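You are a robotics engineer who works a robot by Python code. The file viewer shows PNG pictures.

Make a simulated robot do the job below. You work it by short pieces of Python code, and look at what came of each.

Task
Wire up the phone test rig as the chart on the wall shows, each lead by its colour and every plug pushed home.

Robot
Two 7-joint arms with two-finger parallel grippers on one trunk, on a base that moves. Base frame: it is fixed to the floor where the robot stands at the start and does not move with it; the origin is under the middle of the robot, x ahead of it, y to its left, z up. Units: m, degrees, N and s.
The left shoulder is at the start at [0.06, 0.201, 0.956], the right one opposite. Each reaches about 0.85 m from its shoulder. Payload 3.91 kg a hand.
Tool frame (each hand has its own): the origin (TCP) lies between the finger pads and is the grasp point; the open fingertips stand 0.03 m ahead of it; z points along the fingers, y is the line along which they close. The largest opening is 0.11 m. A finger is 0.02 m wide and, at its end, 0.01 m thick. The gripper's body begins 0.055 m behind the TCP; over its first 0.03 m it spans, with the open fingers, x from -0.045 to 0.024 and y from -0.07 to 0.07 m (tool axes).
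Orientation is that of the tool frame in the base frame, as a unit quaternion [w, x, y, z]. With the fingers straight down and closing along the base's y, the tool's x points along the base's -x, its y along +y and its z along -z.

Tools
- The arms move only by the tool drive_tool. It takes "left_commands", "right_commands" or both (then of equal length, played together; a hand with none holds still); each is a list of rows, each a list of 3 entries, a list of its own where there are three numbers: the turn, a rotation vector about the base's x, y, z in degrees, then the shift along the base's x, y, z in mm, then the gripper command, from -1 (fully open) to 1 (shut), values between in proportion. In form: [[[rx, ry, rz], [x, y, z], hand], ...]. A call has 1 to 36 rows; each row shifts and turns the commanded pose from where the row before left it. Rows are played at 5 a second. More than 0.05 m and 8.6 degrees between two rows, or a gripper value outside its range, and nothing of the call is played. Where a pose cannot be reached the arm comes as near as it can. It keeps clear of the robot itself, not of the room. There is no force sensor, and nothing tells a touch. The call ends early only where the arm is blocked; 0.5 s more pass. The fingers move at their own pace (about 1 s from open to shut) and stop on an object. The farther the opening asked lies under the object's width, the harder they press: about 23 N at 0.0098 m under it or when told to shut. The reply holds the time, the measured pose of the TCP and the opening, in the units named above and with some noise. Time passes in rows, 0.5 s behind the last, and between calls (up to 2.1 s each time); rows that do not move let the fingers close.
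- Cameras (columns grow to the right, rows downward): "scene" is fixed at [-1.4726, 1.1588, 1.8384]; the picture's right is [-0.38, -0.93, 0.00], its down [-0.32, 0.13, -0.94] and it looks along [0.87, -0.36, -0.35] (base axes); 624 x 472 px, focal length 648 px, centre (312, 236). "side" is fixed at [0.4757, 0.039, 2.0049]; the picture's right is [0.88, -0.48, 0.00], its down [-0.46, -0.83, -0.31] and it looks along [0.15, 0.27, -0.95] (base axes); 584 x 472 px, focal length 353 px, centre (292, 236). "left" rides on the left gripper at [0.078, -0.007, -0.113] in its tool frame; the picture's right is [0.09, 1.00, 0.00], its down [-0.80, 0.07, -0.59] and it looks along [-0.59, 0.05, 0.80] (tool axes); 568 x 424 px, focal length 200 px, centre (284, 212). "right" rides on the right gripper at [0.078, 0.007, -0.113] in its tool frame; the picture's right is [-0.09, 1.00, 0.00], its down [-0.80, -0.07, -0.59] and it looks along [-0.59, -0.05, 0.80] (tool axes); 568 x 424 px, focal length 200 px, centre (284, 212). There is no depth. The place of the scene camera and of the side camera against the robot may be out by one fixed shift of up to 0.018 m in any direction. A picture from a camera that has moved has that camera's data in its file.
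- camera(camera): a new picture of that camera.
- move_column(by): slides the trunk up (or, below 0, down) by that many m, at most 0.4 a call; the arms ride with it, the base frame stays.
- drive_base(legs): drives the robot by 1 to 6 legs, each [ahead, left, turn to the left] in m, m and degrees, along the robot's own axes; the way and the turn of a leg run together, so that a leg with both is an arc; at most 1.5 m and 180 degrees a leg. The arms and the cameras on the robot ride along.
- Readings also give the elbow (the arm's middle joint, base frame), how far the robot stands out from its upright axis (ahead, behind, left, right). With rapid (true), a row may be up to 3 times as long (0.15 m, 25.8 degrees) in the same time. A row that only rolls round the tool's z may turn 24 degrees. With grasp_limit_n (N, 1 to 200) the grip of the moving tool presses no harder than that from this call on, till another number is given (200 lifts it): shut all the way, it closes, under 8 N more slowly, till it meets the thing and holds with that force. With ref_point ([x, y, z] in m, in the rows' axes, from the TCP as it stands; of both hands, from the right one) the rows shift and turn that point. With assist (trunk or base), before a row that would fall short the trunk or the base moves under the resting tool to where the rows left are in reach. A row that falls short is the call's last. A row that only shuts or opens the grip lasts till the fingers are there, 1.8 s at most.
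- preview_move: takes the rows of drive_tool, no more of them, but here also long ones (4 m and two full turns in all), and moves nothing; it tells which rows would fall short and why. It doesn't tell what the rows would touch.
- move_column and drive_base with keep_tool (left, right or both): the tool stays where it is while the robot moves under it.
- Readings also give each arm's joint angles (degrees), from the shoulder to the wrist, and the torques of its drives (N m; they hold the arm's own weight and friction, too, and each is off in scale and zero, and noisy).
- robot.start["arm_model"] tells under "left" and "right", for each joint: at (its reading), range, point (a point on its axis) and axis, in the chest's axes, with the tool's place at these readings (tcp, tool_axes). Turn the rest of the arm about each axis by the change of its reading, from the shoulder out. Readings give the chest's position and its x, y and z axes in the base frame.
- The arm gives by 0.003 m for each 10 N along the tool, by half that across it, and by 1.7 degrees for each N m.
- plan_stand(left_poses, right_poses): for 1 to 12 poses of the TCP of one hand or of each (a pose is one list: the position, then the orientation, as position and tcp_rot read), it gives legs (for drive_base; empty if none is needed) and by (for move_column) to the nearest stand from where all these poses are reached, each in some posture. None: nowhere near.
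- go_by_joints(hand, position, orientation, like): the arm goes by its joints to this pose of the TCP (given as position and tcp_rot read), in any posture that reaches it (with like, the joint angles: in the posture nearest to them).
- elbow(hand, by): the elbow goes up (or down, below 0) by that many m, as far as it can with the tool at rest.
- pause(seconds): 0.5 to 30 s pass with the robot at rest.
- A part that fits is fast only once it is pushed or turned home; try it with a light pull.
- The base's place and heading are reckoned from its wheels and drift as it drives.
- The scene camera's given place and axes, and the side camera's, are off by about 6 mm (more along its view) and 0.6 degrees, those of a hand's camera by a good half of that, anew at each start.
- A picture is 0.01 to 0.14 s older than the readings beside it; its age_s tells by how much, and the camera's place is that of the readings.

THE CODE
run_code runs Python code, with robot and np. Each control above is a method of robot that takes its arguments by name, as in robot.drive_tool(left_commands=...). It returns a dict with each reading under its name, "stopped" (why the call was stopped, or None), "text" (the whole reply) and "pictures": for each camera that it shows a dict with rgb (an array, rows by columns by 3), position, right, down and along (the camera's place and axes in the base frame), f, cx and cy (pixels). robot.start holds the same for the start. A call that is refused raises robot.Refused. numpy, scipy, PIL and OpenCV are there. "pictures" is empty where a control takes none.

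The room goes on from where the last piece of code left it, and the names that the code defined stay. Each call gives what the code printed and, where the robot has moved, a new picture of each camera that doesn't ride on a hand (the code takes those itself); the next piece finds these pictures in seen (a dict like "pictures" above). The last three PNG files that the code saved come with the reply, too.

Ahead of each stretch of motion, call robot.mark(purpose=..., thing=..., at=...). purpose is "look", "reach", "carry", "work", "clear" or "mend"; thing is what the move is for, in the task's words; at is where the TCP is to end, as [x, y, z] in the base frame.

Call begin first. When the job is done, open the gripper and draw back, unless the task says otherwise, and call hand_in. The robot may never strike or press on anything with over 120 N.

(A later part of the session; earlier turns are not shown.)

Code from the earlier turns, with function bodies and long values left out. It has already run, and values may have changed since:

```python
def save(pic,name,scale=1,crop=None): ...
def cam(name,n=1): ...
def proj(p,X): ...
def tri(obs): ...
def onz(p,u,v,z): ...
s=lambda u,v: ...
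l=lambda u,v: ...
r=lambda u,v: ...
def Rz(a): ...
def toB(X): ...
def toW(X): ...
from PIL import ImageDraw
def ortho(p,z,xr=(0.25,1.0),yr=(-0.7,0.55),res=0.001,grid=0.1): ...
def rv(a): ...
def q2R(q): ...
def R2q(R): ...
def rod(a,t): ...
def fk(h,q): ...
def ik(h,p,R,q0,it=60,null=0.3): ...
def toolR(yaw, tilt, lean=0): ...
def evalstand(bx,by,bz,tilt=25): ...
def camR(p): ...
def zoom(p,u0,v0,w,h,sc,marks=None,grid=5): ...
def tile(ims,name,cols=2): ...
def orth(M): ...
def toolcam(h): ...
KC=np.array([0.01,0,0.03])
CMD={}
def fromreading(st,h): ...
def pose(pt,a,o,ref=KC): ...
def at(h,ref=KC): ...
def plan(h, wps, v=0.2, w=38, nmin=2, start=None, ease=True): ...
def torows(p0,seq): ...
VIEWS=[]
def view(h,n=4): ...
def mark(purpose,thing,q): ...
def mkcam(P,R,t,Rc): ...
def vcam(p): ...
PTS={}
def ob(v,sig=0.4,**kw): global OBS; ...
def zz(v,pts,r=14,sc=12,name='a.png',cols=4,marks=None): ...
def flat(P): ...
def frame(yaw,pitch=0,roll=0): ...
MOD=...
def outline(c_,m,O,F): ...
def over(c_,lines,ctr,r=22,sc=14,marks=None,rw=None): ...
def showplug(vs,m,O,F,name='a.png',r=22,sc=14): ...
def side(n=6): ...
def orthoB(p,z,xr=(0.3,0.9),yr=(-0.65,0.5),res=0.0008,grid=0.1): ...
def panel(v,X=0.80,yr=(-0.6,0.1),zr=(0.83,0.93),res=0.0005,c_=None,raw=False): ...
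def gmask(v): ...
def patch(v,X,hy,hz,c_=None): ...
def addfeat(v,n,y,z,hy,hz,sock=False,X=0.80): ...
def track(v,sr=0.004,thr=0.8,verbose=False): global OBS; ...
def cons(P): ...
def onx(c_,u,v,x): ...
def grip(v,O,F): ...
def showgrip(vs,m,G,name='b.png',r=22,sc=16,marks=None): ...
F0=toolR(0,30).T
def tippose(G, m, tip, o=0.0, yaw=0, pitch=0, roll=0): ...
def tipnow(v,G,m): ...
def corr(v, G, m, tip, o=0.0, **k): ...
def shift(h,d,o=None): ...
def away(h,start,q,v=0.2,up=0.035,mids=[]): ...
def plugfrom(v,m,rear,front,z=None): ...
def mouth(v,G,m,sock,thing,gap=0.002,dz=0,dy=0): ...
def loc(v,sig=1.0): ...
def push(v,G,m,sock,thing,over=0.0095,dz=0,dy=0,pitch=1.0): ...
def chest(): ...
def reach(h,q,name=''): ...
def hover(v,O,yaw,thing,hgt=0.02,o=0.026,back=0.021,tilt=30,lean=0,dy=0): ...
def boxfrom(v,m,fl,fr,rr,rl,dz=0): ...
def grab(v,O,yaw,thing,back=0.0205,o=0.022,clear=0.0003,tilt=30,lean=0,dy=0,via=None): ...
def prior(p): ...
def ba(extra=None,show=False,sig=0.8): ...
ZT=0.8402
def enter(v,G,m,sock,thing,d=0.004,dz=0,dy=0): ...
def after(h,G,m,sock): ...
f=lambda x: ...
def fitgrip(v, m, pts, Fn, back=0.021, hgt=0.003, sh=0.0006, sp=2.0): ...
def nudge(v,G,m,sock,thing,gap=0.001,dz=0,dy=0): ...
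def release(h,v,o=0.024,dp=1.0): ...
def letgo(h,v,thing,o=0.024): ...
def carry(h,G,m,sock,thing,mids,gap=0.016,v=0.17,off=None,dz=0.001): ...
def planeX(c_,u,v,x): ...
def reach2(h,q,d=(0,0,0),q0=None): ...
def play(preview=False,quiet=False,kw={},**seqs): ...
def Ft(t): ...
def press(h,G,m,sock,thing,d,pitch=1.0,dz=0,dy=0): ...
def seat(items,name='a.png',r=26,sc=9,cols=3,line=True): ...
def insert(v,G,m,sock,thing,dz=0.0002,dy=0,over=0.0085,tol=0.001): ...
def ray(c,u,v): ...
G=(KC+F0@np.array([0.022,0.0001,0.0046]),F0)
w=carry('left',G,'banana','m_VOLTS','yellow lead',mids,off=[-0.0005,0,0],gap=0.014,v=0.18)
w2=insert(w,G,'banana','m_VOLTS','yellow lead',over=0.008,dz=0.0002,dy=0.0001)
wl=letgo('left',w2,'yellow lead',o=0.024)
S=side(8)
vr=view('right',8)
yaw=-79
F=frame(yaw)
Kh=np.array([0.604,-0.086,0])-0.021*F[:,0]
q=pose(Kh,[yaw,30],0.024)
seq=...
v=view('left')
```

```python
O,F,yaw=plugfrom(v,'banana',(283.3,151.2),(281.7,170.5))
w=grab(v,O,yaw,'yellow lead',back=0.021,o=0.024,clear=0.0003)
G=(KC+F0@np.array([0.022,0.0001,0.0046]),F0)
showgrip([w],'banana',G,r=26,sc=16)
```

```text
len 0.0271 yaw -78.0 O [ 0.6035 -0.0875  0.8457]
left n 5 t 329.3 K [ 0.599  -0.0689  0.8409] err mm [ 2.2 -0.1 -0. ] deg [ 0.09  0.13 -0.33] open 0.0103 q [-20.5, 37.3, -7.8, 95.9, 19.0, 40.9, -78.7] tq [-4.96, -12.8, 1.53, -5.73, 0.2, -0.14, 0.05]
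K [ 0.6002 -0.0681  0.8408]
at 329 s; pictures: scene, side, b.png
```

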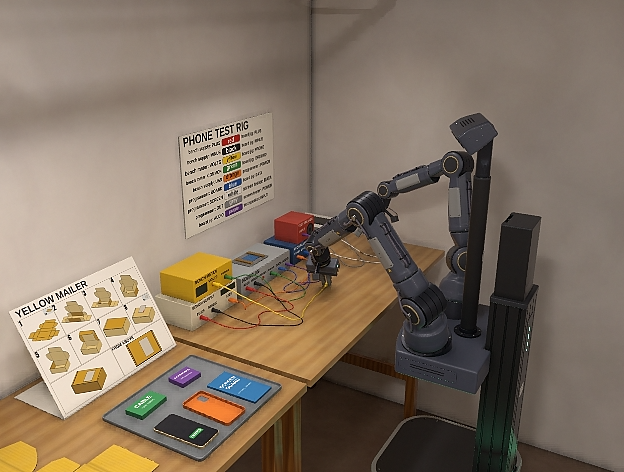

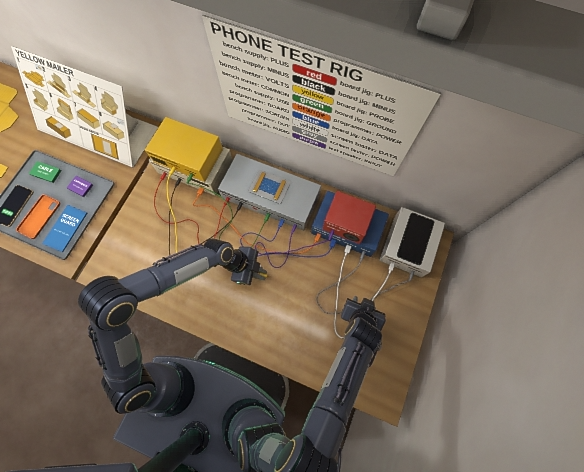

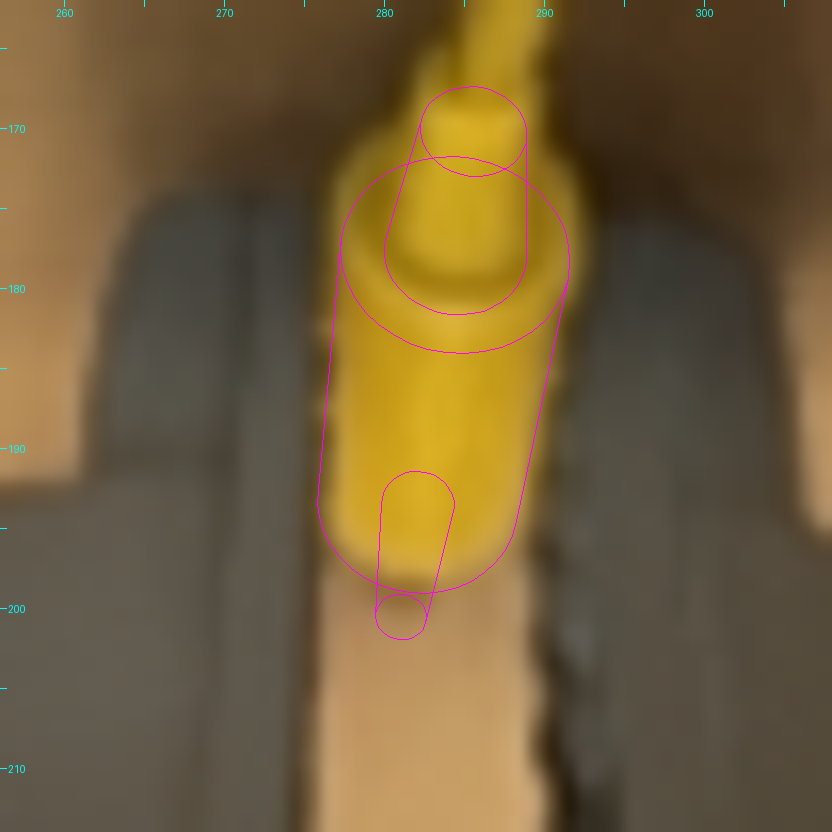

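```python
ims=[]
for d in [(0.0205,0.0001,0.0040),(0.0200,0.0001,0.0044),(0.0210,0.0001,0.0036),(0.0195,0.0001,0.0040)]:
    Gt=(KC+F0@np.array(d),F0); c_=toolcam('left'); c_['rgb']=w['rgb']
    im=over(c_,outline(c_,'banana',*Gt),np.array([284,184.]),22,14); ImageDraw.Draw(im).text((5,im.size[1]-14),str(d),fill=(255,255,0)); ims.append(im)
tile(ims,'b.png',2)
```

```text
at 329 s; pictures: b.png
```

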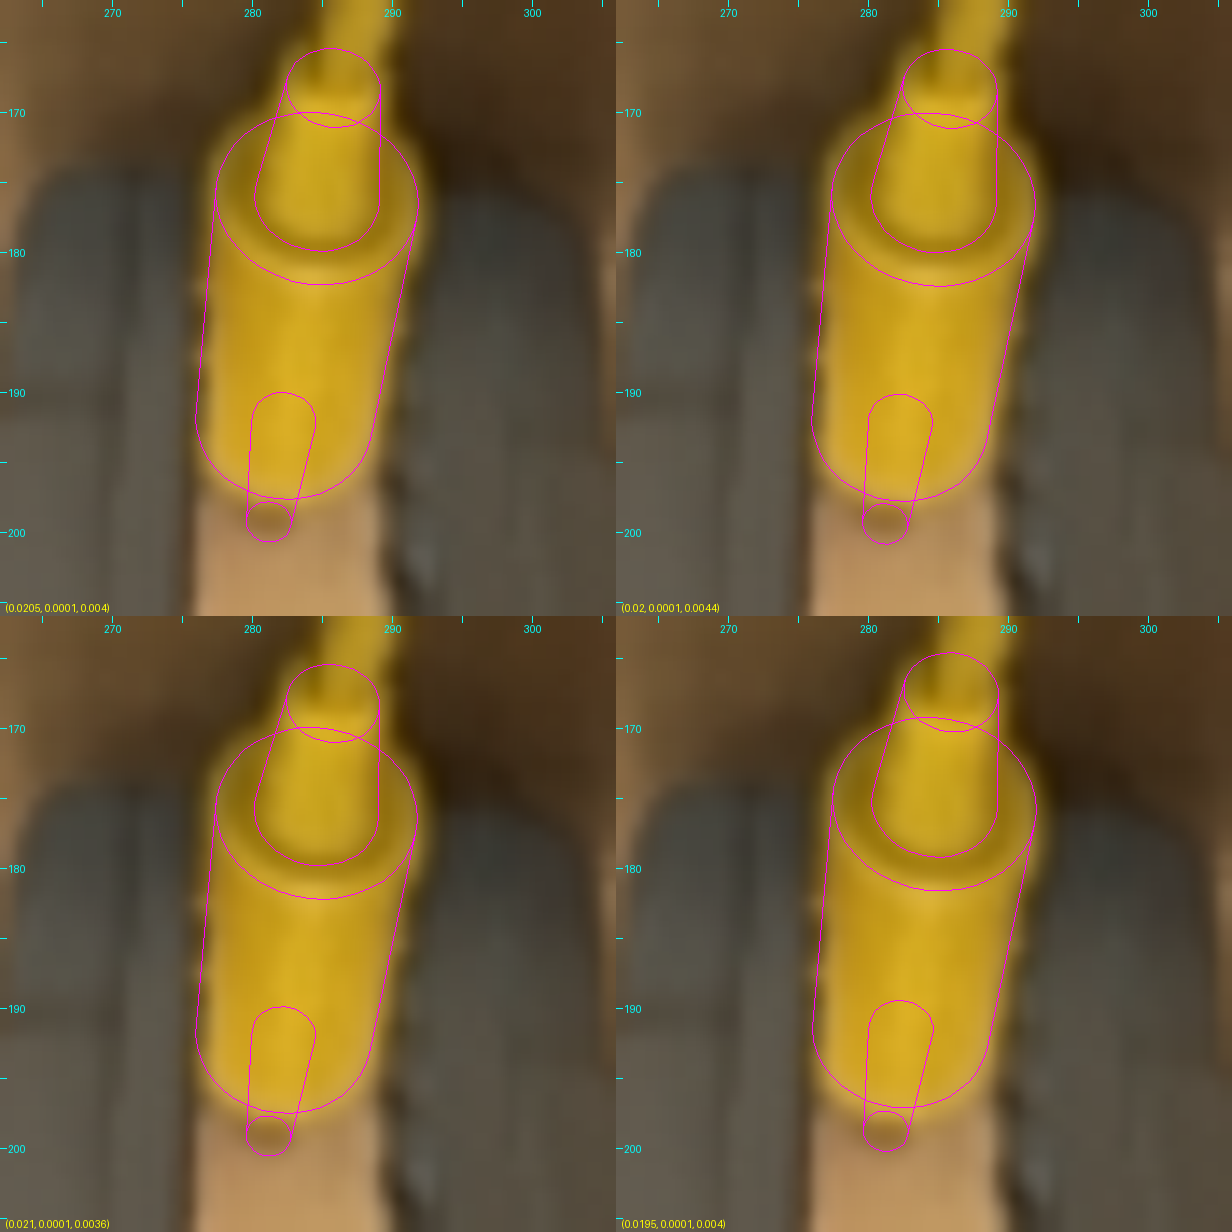

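```python
G=(KC+F0@np.array([0.0200,0.0001,0.0041]),F0)
mids=[pose([0.601,-0.064,0.872],[-76,30],0.0),pose([0.63,-0.015,0.918],[-52,30],0.0),pose([0.69,0.033,0.922],[-18,30],0.0),pose([0.742,0.044,0.892],[-2,30],0.0)]
w=carry('left',G,'banana','j_PROBE','yellow lead',mids,off=[-0.0005,0,0],gap=0.014,v=0.16)
S=side(); orthoB(S,ZT+0.006,(0.33,0.86),(-0.62,0.5),0.0008,0.1).save('c.png')
```

```text
every row is in reach
left n 14 t 333.1 K [0.7546 0.0442 0.8668] err mm [-0.9  0.5  0.2] deg [ 0.09  0.16 -0.19] open 0.0103 q [-38.8, 50.9, -44.7, 78.3, 15.5, 33.9, -1.7] tq [-5.97, -14.22, -2.02, -6.56, -0.19, -0.51, 0.11]
feats 13 tip-socket mm [-15.1   -0.48   1.4 ] ang [-0.15 -0.28  0.05]
at 333 s; pictures: scene, side, b.png, a.png, c.png
```

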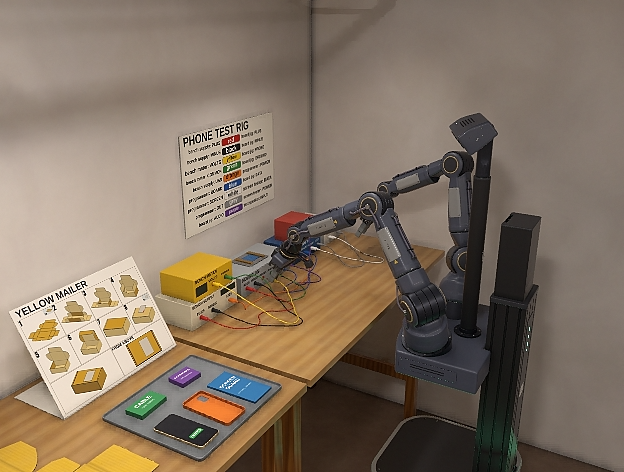

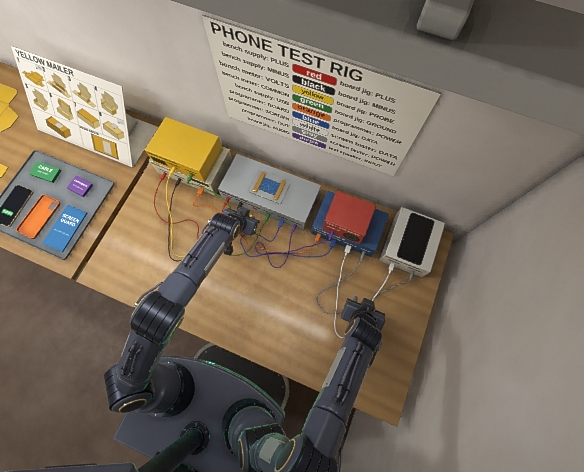

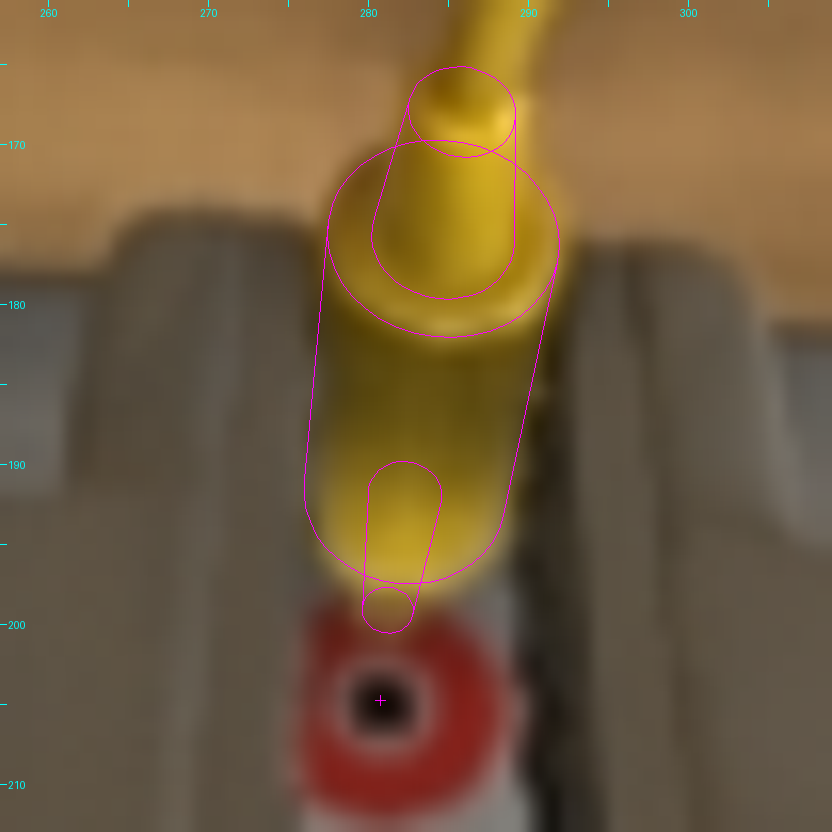

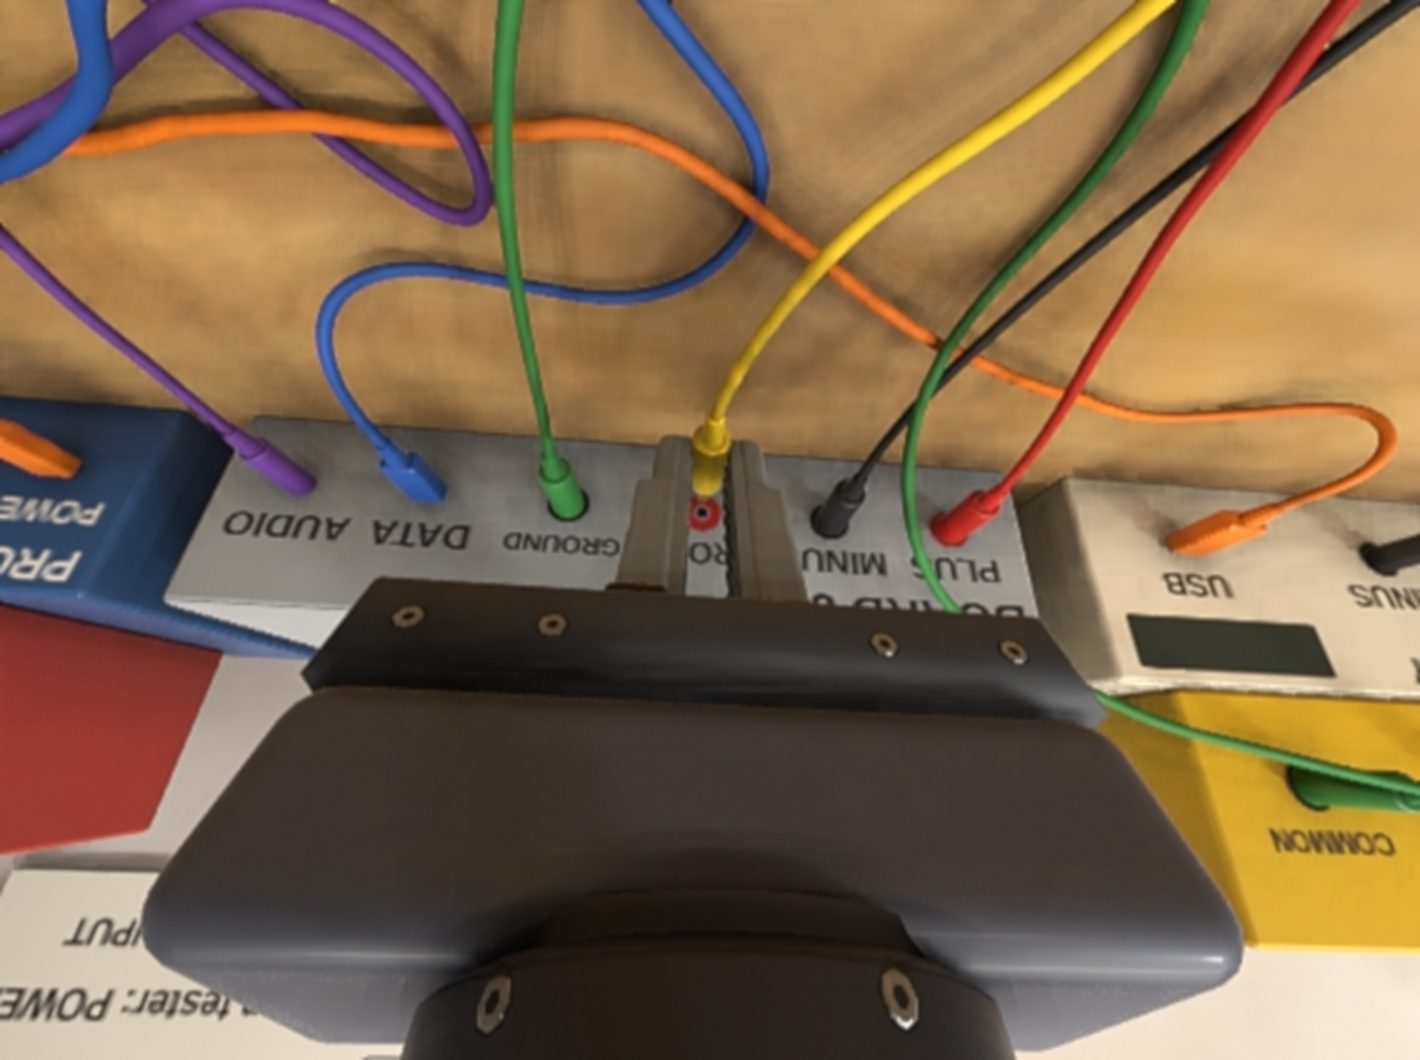

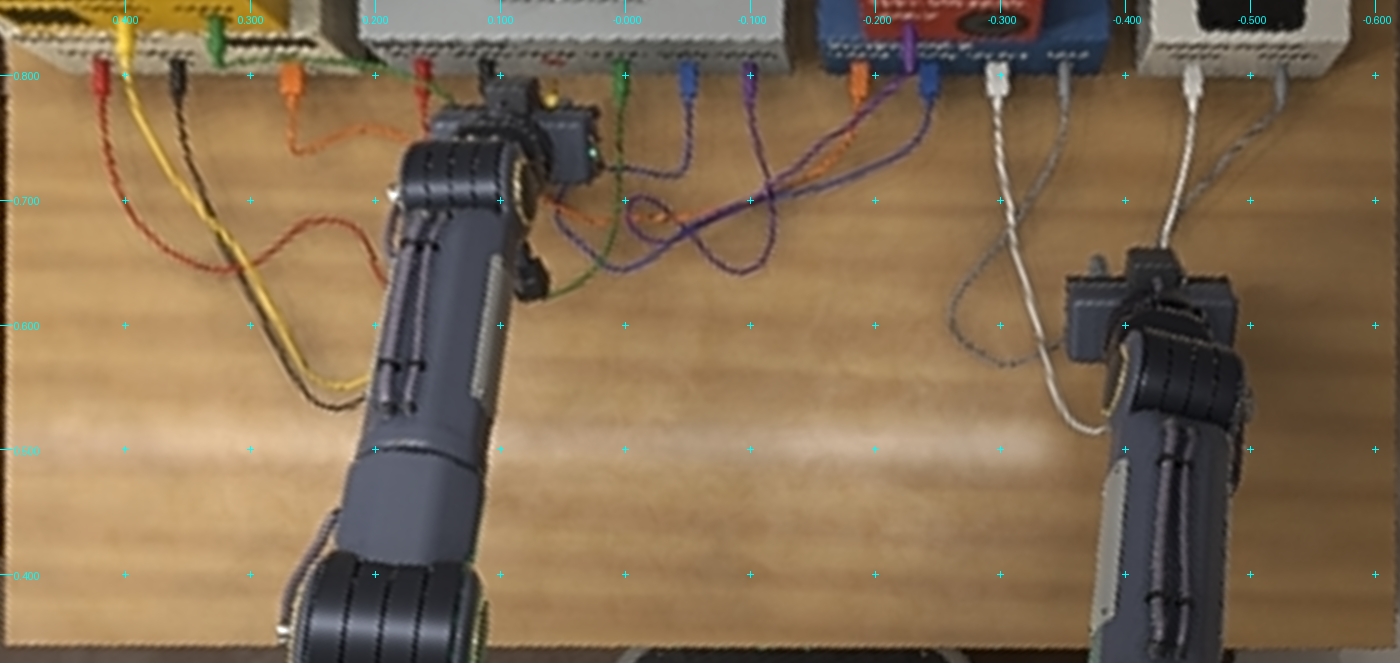

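```python
w2=insert(w,G,'banana','j_PROBE','yellow lead',over=0.008,dz=0.0005,dy=0.0001)
```

```text
left n 3 t 334.2 K [0.7667 0.0446 0.8662] err mm [-0.3 -1.   0.7] deg [ 0.13  0.26 -0.18] open 0.0103 q [-37.2, 52.5, -44.0, 75.0, 15.8, 35.3, -1.6] tq [-5.32, -14.25, -1.84, -7.16, -0.11, -0.52, 0.08]
feats 10 tip-socket mm [-2.58 -0.76  0.33] ang [-0.15 -0.31  0.05]
left n 6 t 335.7 K [0.7913 0.0453 0.8662] err mm [-8.3 -0.7  0.8] deg [-0.13  1.65 -0.56] open 0.0103 q [-34.5, 54.5, -43.0, 69.5, 16.0, 38.3, -1.7] tq [-4.45, -17.01, -3.68, -12.31, -0.28, -4.27, 0.0]
feats 10 rms 0.16 tip-socket mm [12.99  0.02  0.9 ] ang [-0.24 -0.69 -0.11] give mm [-9.3 -0.8  1.1]
at 336 s; pictures: scene, side, b.png
```

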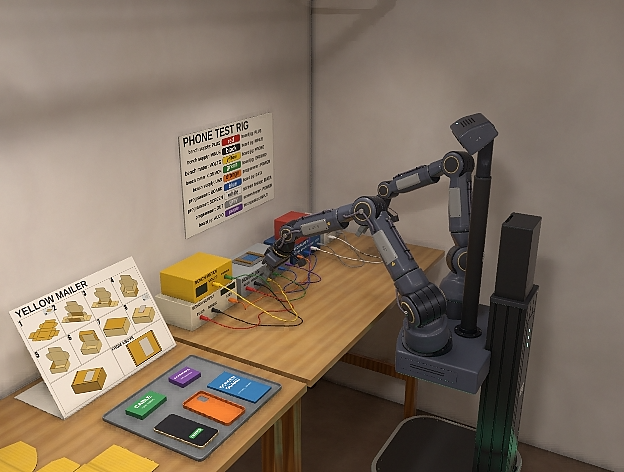

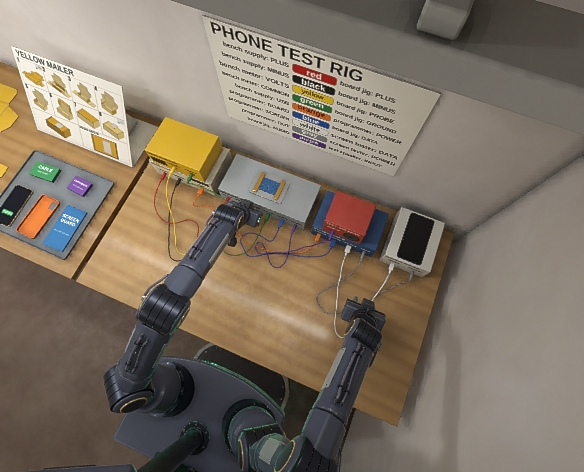

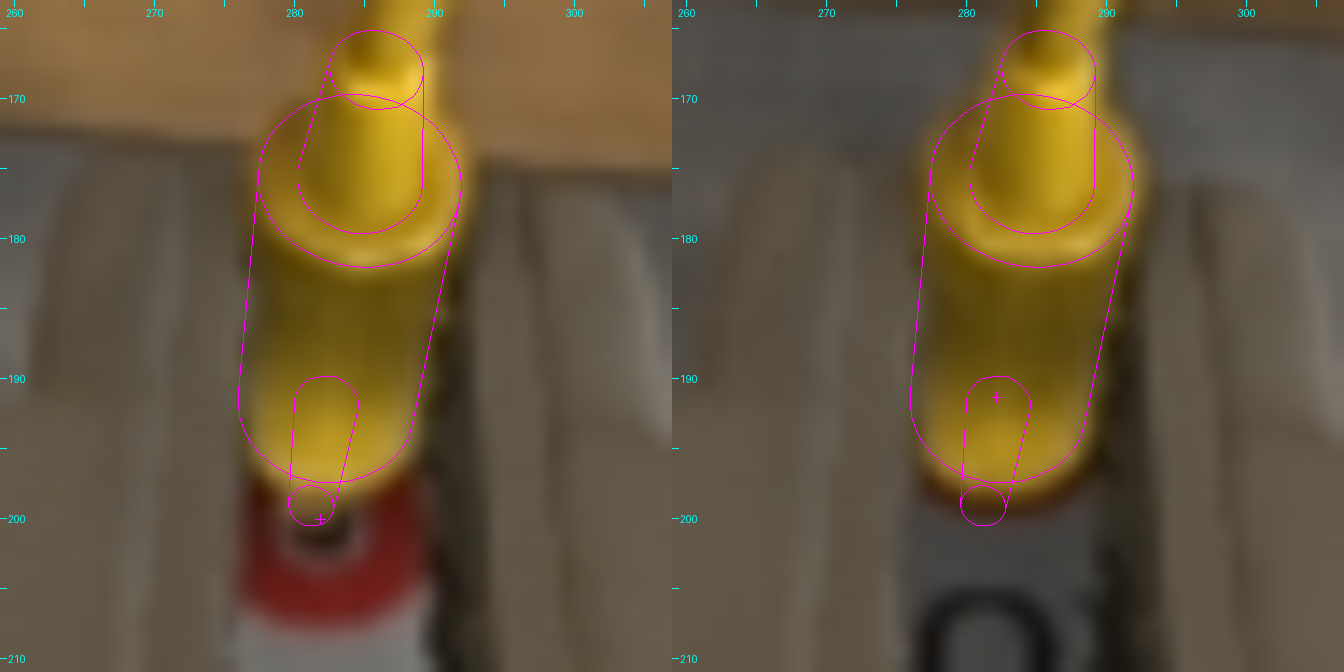

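```python
wl2=letgo('left',w2,'yellow lead',o=0.024)
wl2=view('left',8); wl2['touch']=True; track(wl2); loc(wl2)
seat([(wl2,'j_PROBE','banana'),(wl2,'j_MINUS','banana'),(wl2,'j_PLUS','banana'),(wl2,'j_GROUND','banana'),(wl2,'j_DATA','usbc'),(wl2,'j_AUDIO','audio')],'a.png',sc=8,r=30,cols=3)
save(wl2,'b.png',2.5)
seat([(w,'j_MINUS','banana'),(w,'j_PLUS','banana'),(w,'s_USB','usba'),(w,'j_GROUND','banana'),(w,'j_DATA','usbc'),(w,'j_AUDIO','audio')],'c.png',sc=8,r=30,cols=3)
```

```text
at 337 s; pictures: scene, side, a.png, b.png, c.png
```

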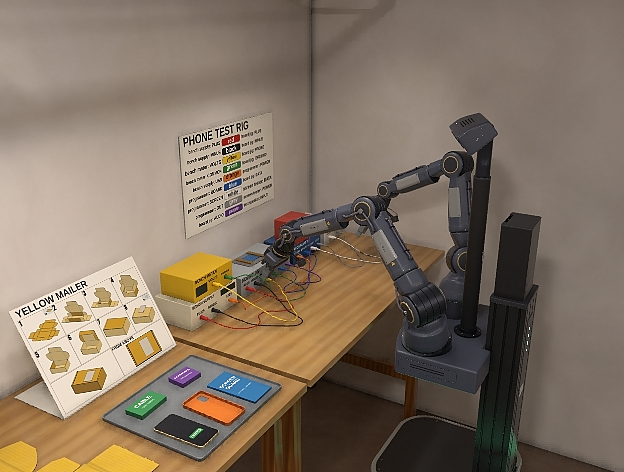

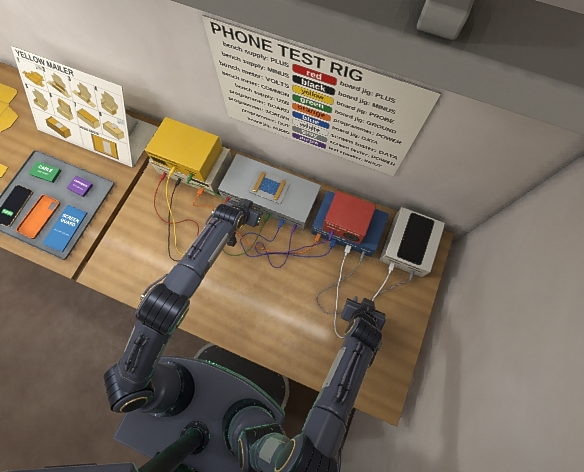

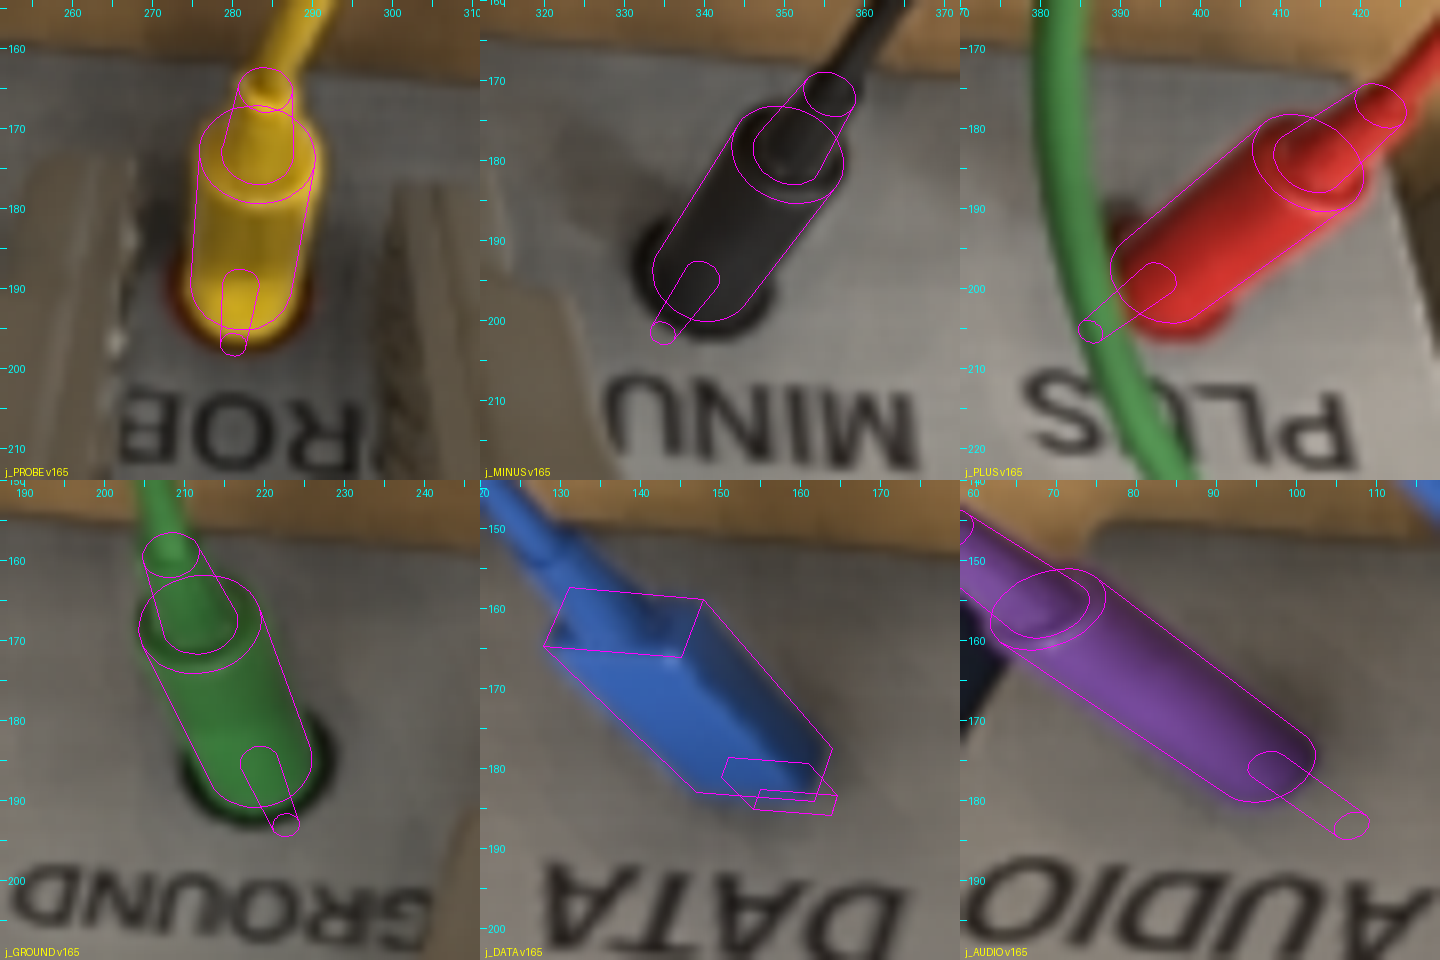

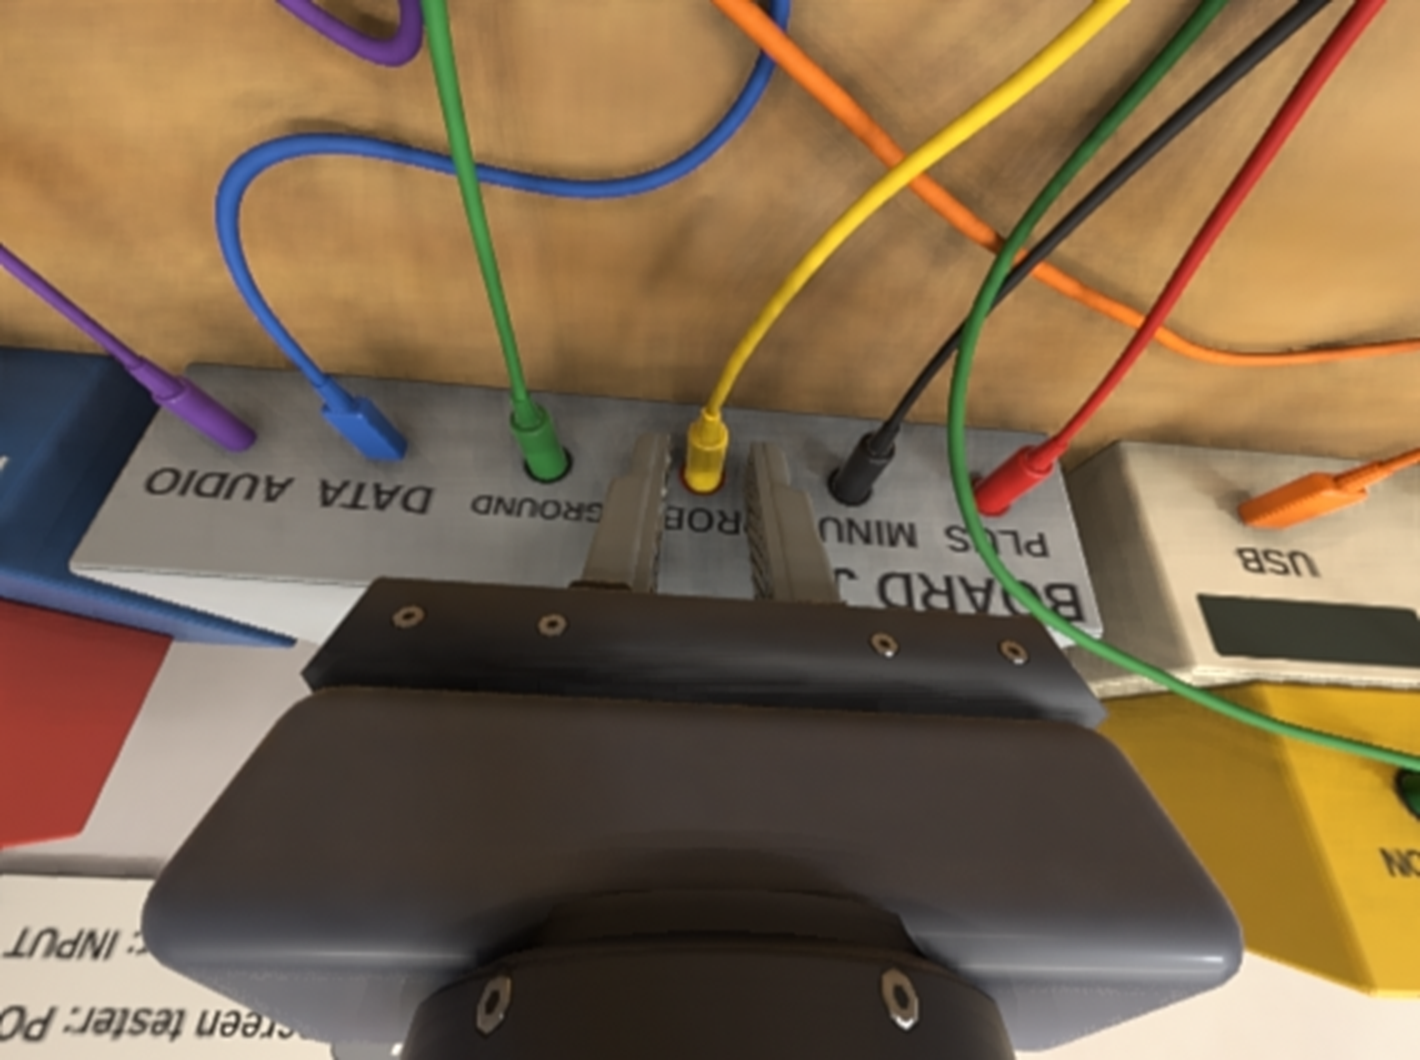

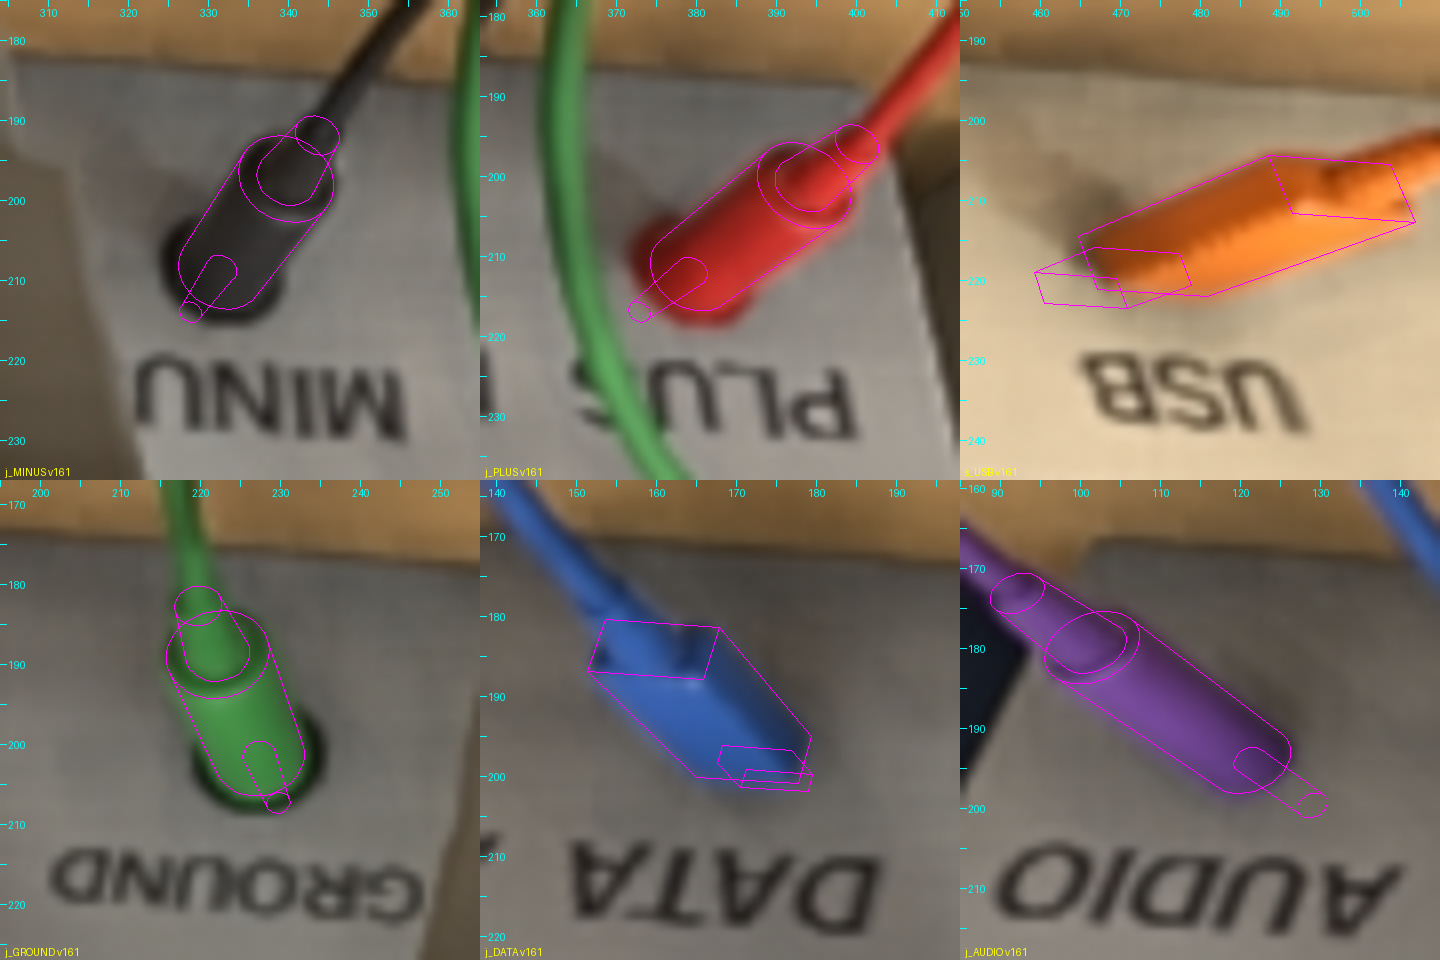

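```python
for s in ['t_POWER','p_OUT']:
    L=[]
    for vv in VIEWS:
        if vv['h']!='right' or 'pose' not in vv: continue
        c=vcam(vv); d=PTS[s]-c['position']
        if d@c['along']<0.05: continue
        u=proj(c,PTS[s])
        if 30<u[0]<540 and 20<u[1]<228: L.append((vv['id'],round(float(np.linalg.norm(d)),2),int(u[0]),int(u[1])))
    print(s,L)
print(MOD['barrel'])
```

```text
t_POWER [(5, 0.32, 148, 215), (7, 0.27, 127, 218), (8, 0.25, 108, 210), (9, 0.25, 108, 208), (10, 0.25, 103, 206), (11, 0.25, 98, 204), (12, 0.25, 98, 204), (14, 0.25, 97, 203), (17, 0.2, 286, 203), (18, 0.18, 286, 195), (19, 0.17, 286, 190), (74, 0.38, 52, 165), (75, 0.38, 38, 157), (92, 0.21, 216, 208), (93, 0.2, 211, 201), (94, 0.19, 207, 196), (95, 0.19, 208, 195), (98, 0.3, 80, 212), (99, 0.3, 62, 211), (100, 0.29, 51, 206), (101, 0.29, 49, 207), (152, 0.37, 219, 211), (158, 0.37, 219, 211)]
p_OUT [(2, 0.47, 326, 227), (5, 0.26, 274, 205), (7, 0.2, 285, 206), (8, 0.18, 285, 197), (9, 0.18, 286, 194), (10, 0.18, 286, 191), (11, 0.17, 285, 189), (12, 0.17, 285, 190), (14, 0.17, 284, 189), (17, 0.25, 469, 190), (18, 0.24, 486, 180), (19, 0.24, 496, 174), (21, 0.29, 160, 188), (59, 0.32, 57, 220), (60, 0.32, 39, 215), (74, 0.28, 184, 153), (75, 0.27, 177, 144), (76, 0.26, 170, 134), (77, 0.26, 170, 133), (92, 0.21, 394, 195), (93, 0.2, 400, 187), (94, 0.2, 404, 181), (95, 0.2, 407, 180), (98, 0.21, 237, 201), (99, 0.2, 230, 198), (100, 0.19, 227, 193), (101, 0.19, 226, 194), (152, 0.35, 316, 204), (158, 0.35, 316, 205)]
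{'kind': 'cyl', 'parts': [(-0.026, 0, 0.005, 0.005), (0, 0.007, 0.0026, 0.0024), (-0.036, -0.026, 0.0024, 0.0039)], 'L': 0.026, 'tip': 0.007, 'r': 0.005}
at 337 s; pictures: none, as the robot has not moved
```

```python
seat([(VIEWS[19],'t_POWER','barrel'),(VIEWS[92],'t_POWER','barrel'),(VIEWS[95],'t_POWER','barrel'),(VIEWS[98],'t_POWER','barrel'),(VIEWS[158],'t_POWER','barrel'),(VIEWS[98],'p_OUT','barrel')],'a.png',sc=10,r=23,cols=3)
vr=view('right',16); track(vr); loc(vr)
seat([(vr,'t_POWER','barrel'),(vr,'p_POWER','usba'),(vr,'p_BOARD','usba'),(vr,'p_SCREEN','usba')],'b.png',sc=18,r=14,cols=2)
```

```text
at 337 s; pictures: a.png, b.png
```

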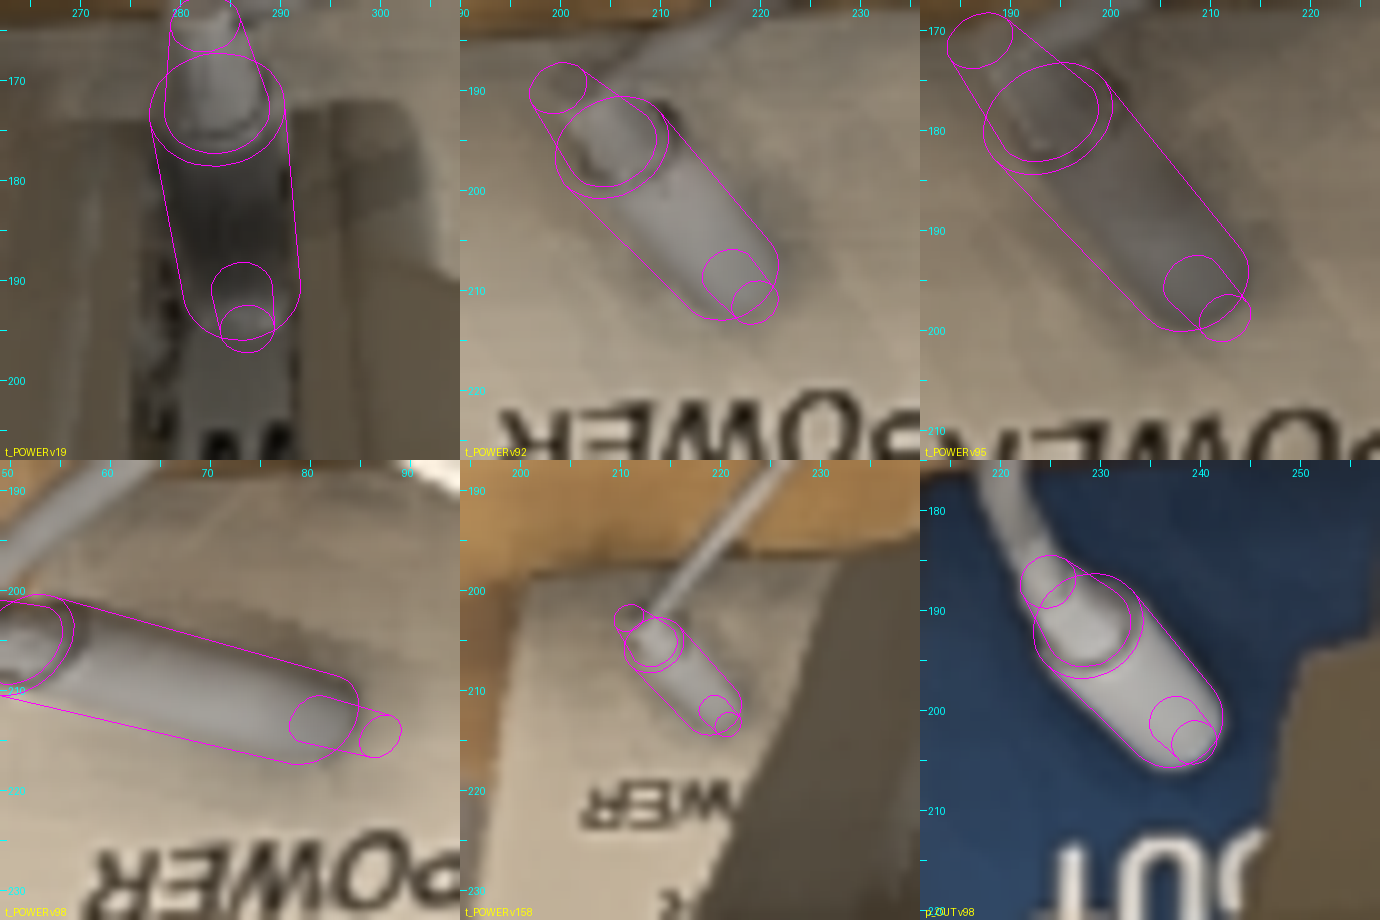

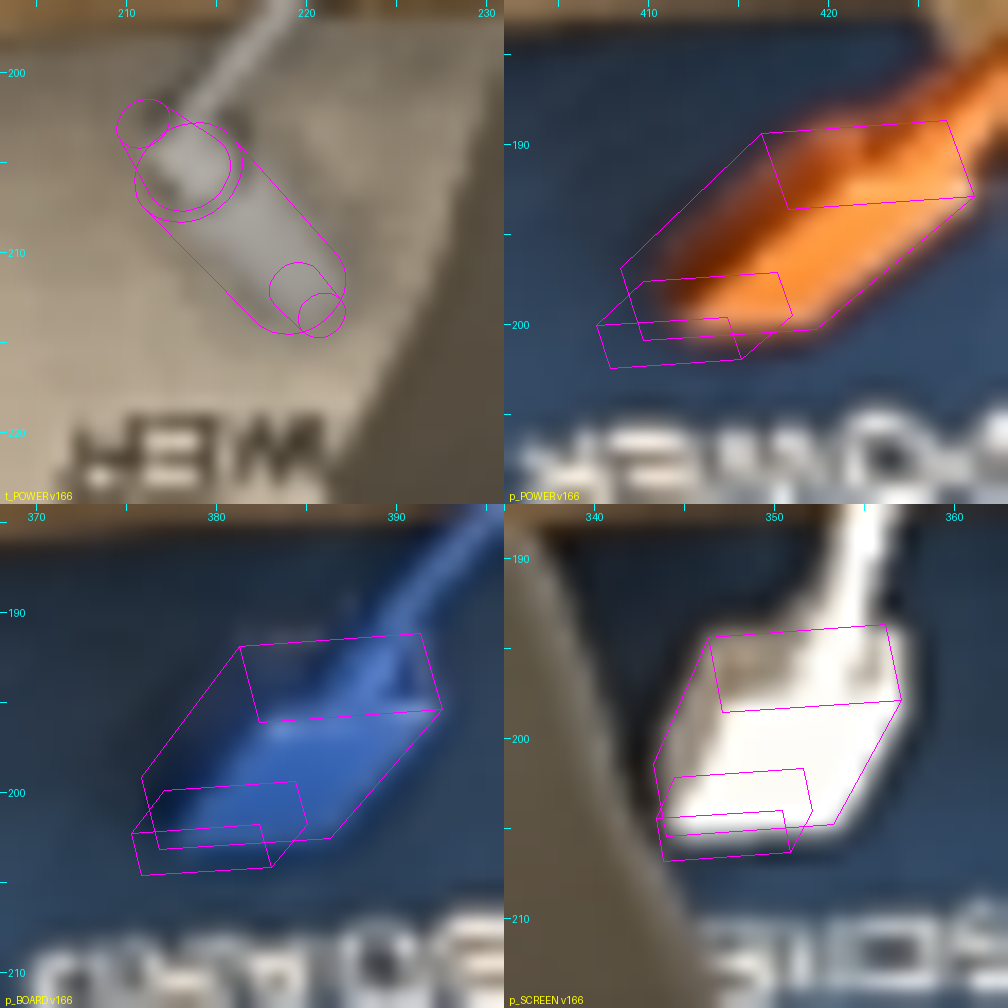

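```python
ql=pose([0.52,0.16,1.0],[0,30],0.11); reach('left',ql)
sl=away('left',CMD['left'],ql,v=0.22,up=0.04,mids=[pose([0.70,0.06,0.955],[0,30],0.05)])
sr=plan('right',[dict(CMD['right'],o=0.11)])
n=max(len(sr),len(sl)); sr+= [sr[-1]]*(n-len(sr)); sl+=[sl[-1]]*(n-len(sl))
play(left=sl,right=sr,preview=True)
mark('clear','yellow lead',ql)
play(left=sl,right=sr)
vr=view('right',16); print(track(vr)); loc(vr); save(vr,'c.png',2.5)
seat([(vr,'p_OUT','barrel'),(vr,'t_DATA','usbc'),(vr,'p_POWER','usbc'),(VIEWS[98],'p_OUT','barrel')],'b.png',sc=18,r=16,cols=2)
S=side(8); orthoB(S,ZT+0.006,(0.33,0.9),(-0.62,0.5),0.0008,0.1).save('a.png')
```

```text
left err 0.000 margin 29 [ -92.   41. -118.  113.   38.   54.  -40.] elbow [ 0.15 -0.    1.27]
10 every row is in reach
left n 10 t 339.9 K [0.52 0.16 1.  ] err mm [-0.7  0.1 -0.6] deg [ 0.03  0.21 -0.36] open 0.11 q [-86.0, -19.4, -59.4, 113.8, -52.0, 63.7, 38.3] tq [-2.2, 6.69, 3.2, -6.06, -0.57, -0.54, 0.12]
right n 10 t 339.9 K [ 0.62 -0.4   0.93] err mm [-0.3 -0.3 -0.3] deg [-0.07  0.22 -0.01] open 0.1098 q [-27.3, 14.2, -42.1, 101.9, -3.7, 33.8, -13.8] tq [-2.69, -8.52, 1.58, -6.49, 0.09, -0.48, -0.06]
11
at 340 s; pictures: scene, side, c.png, b.png, a.png
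```

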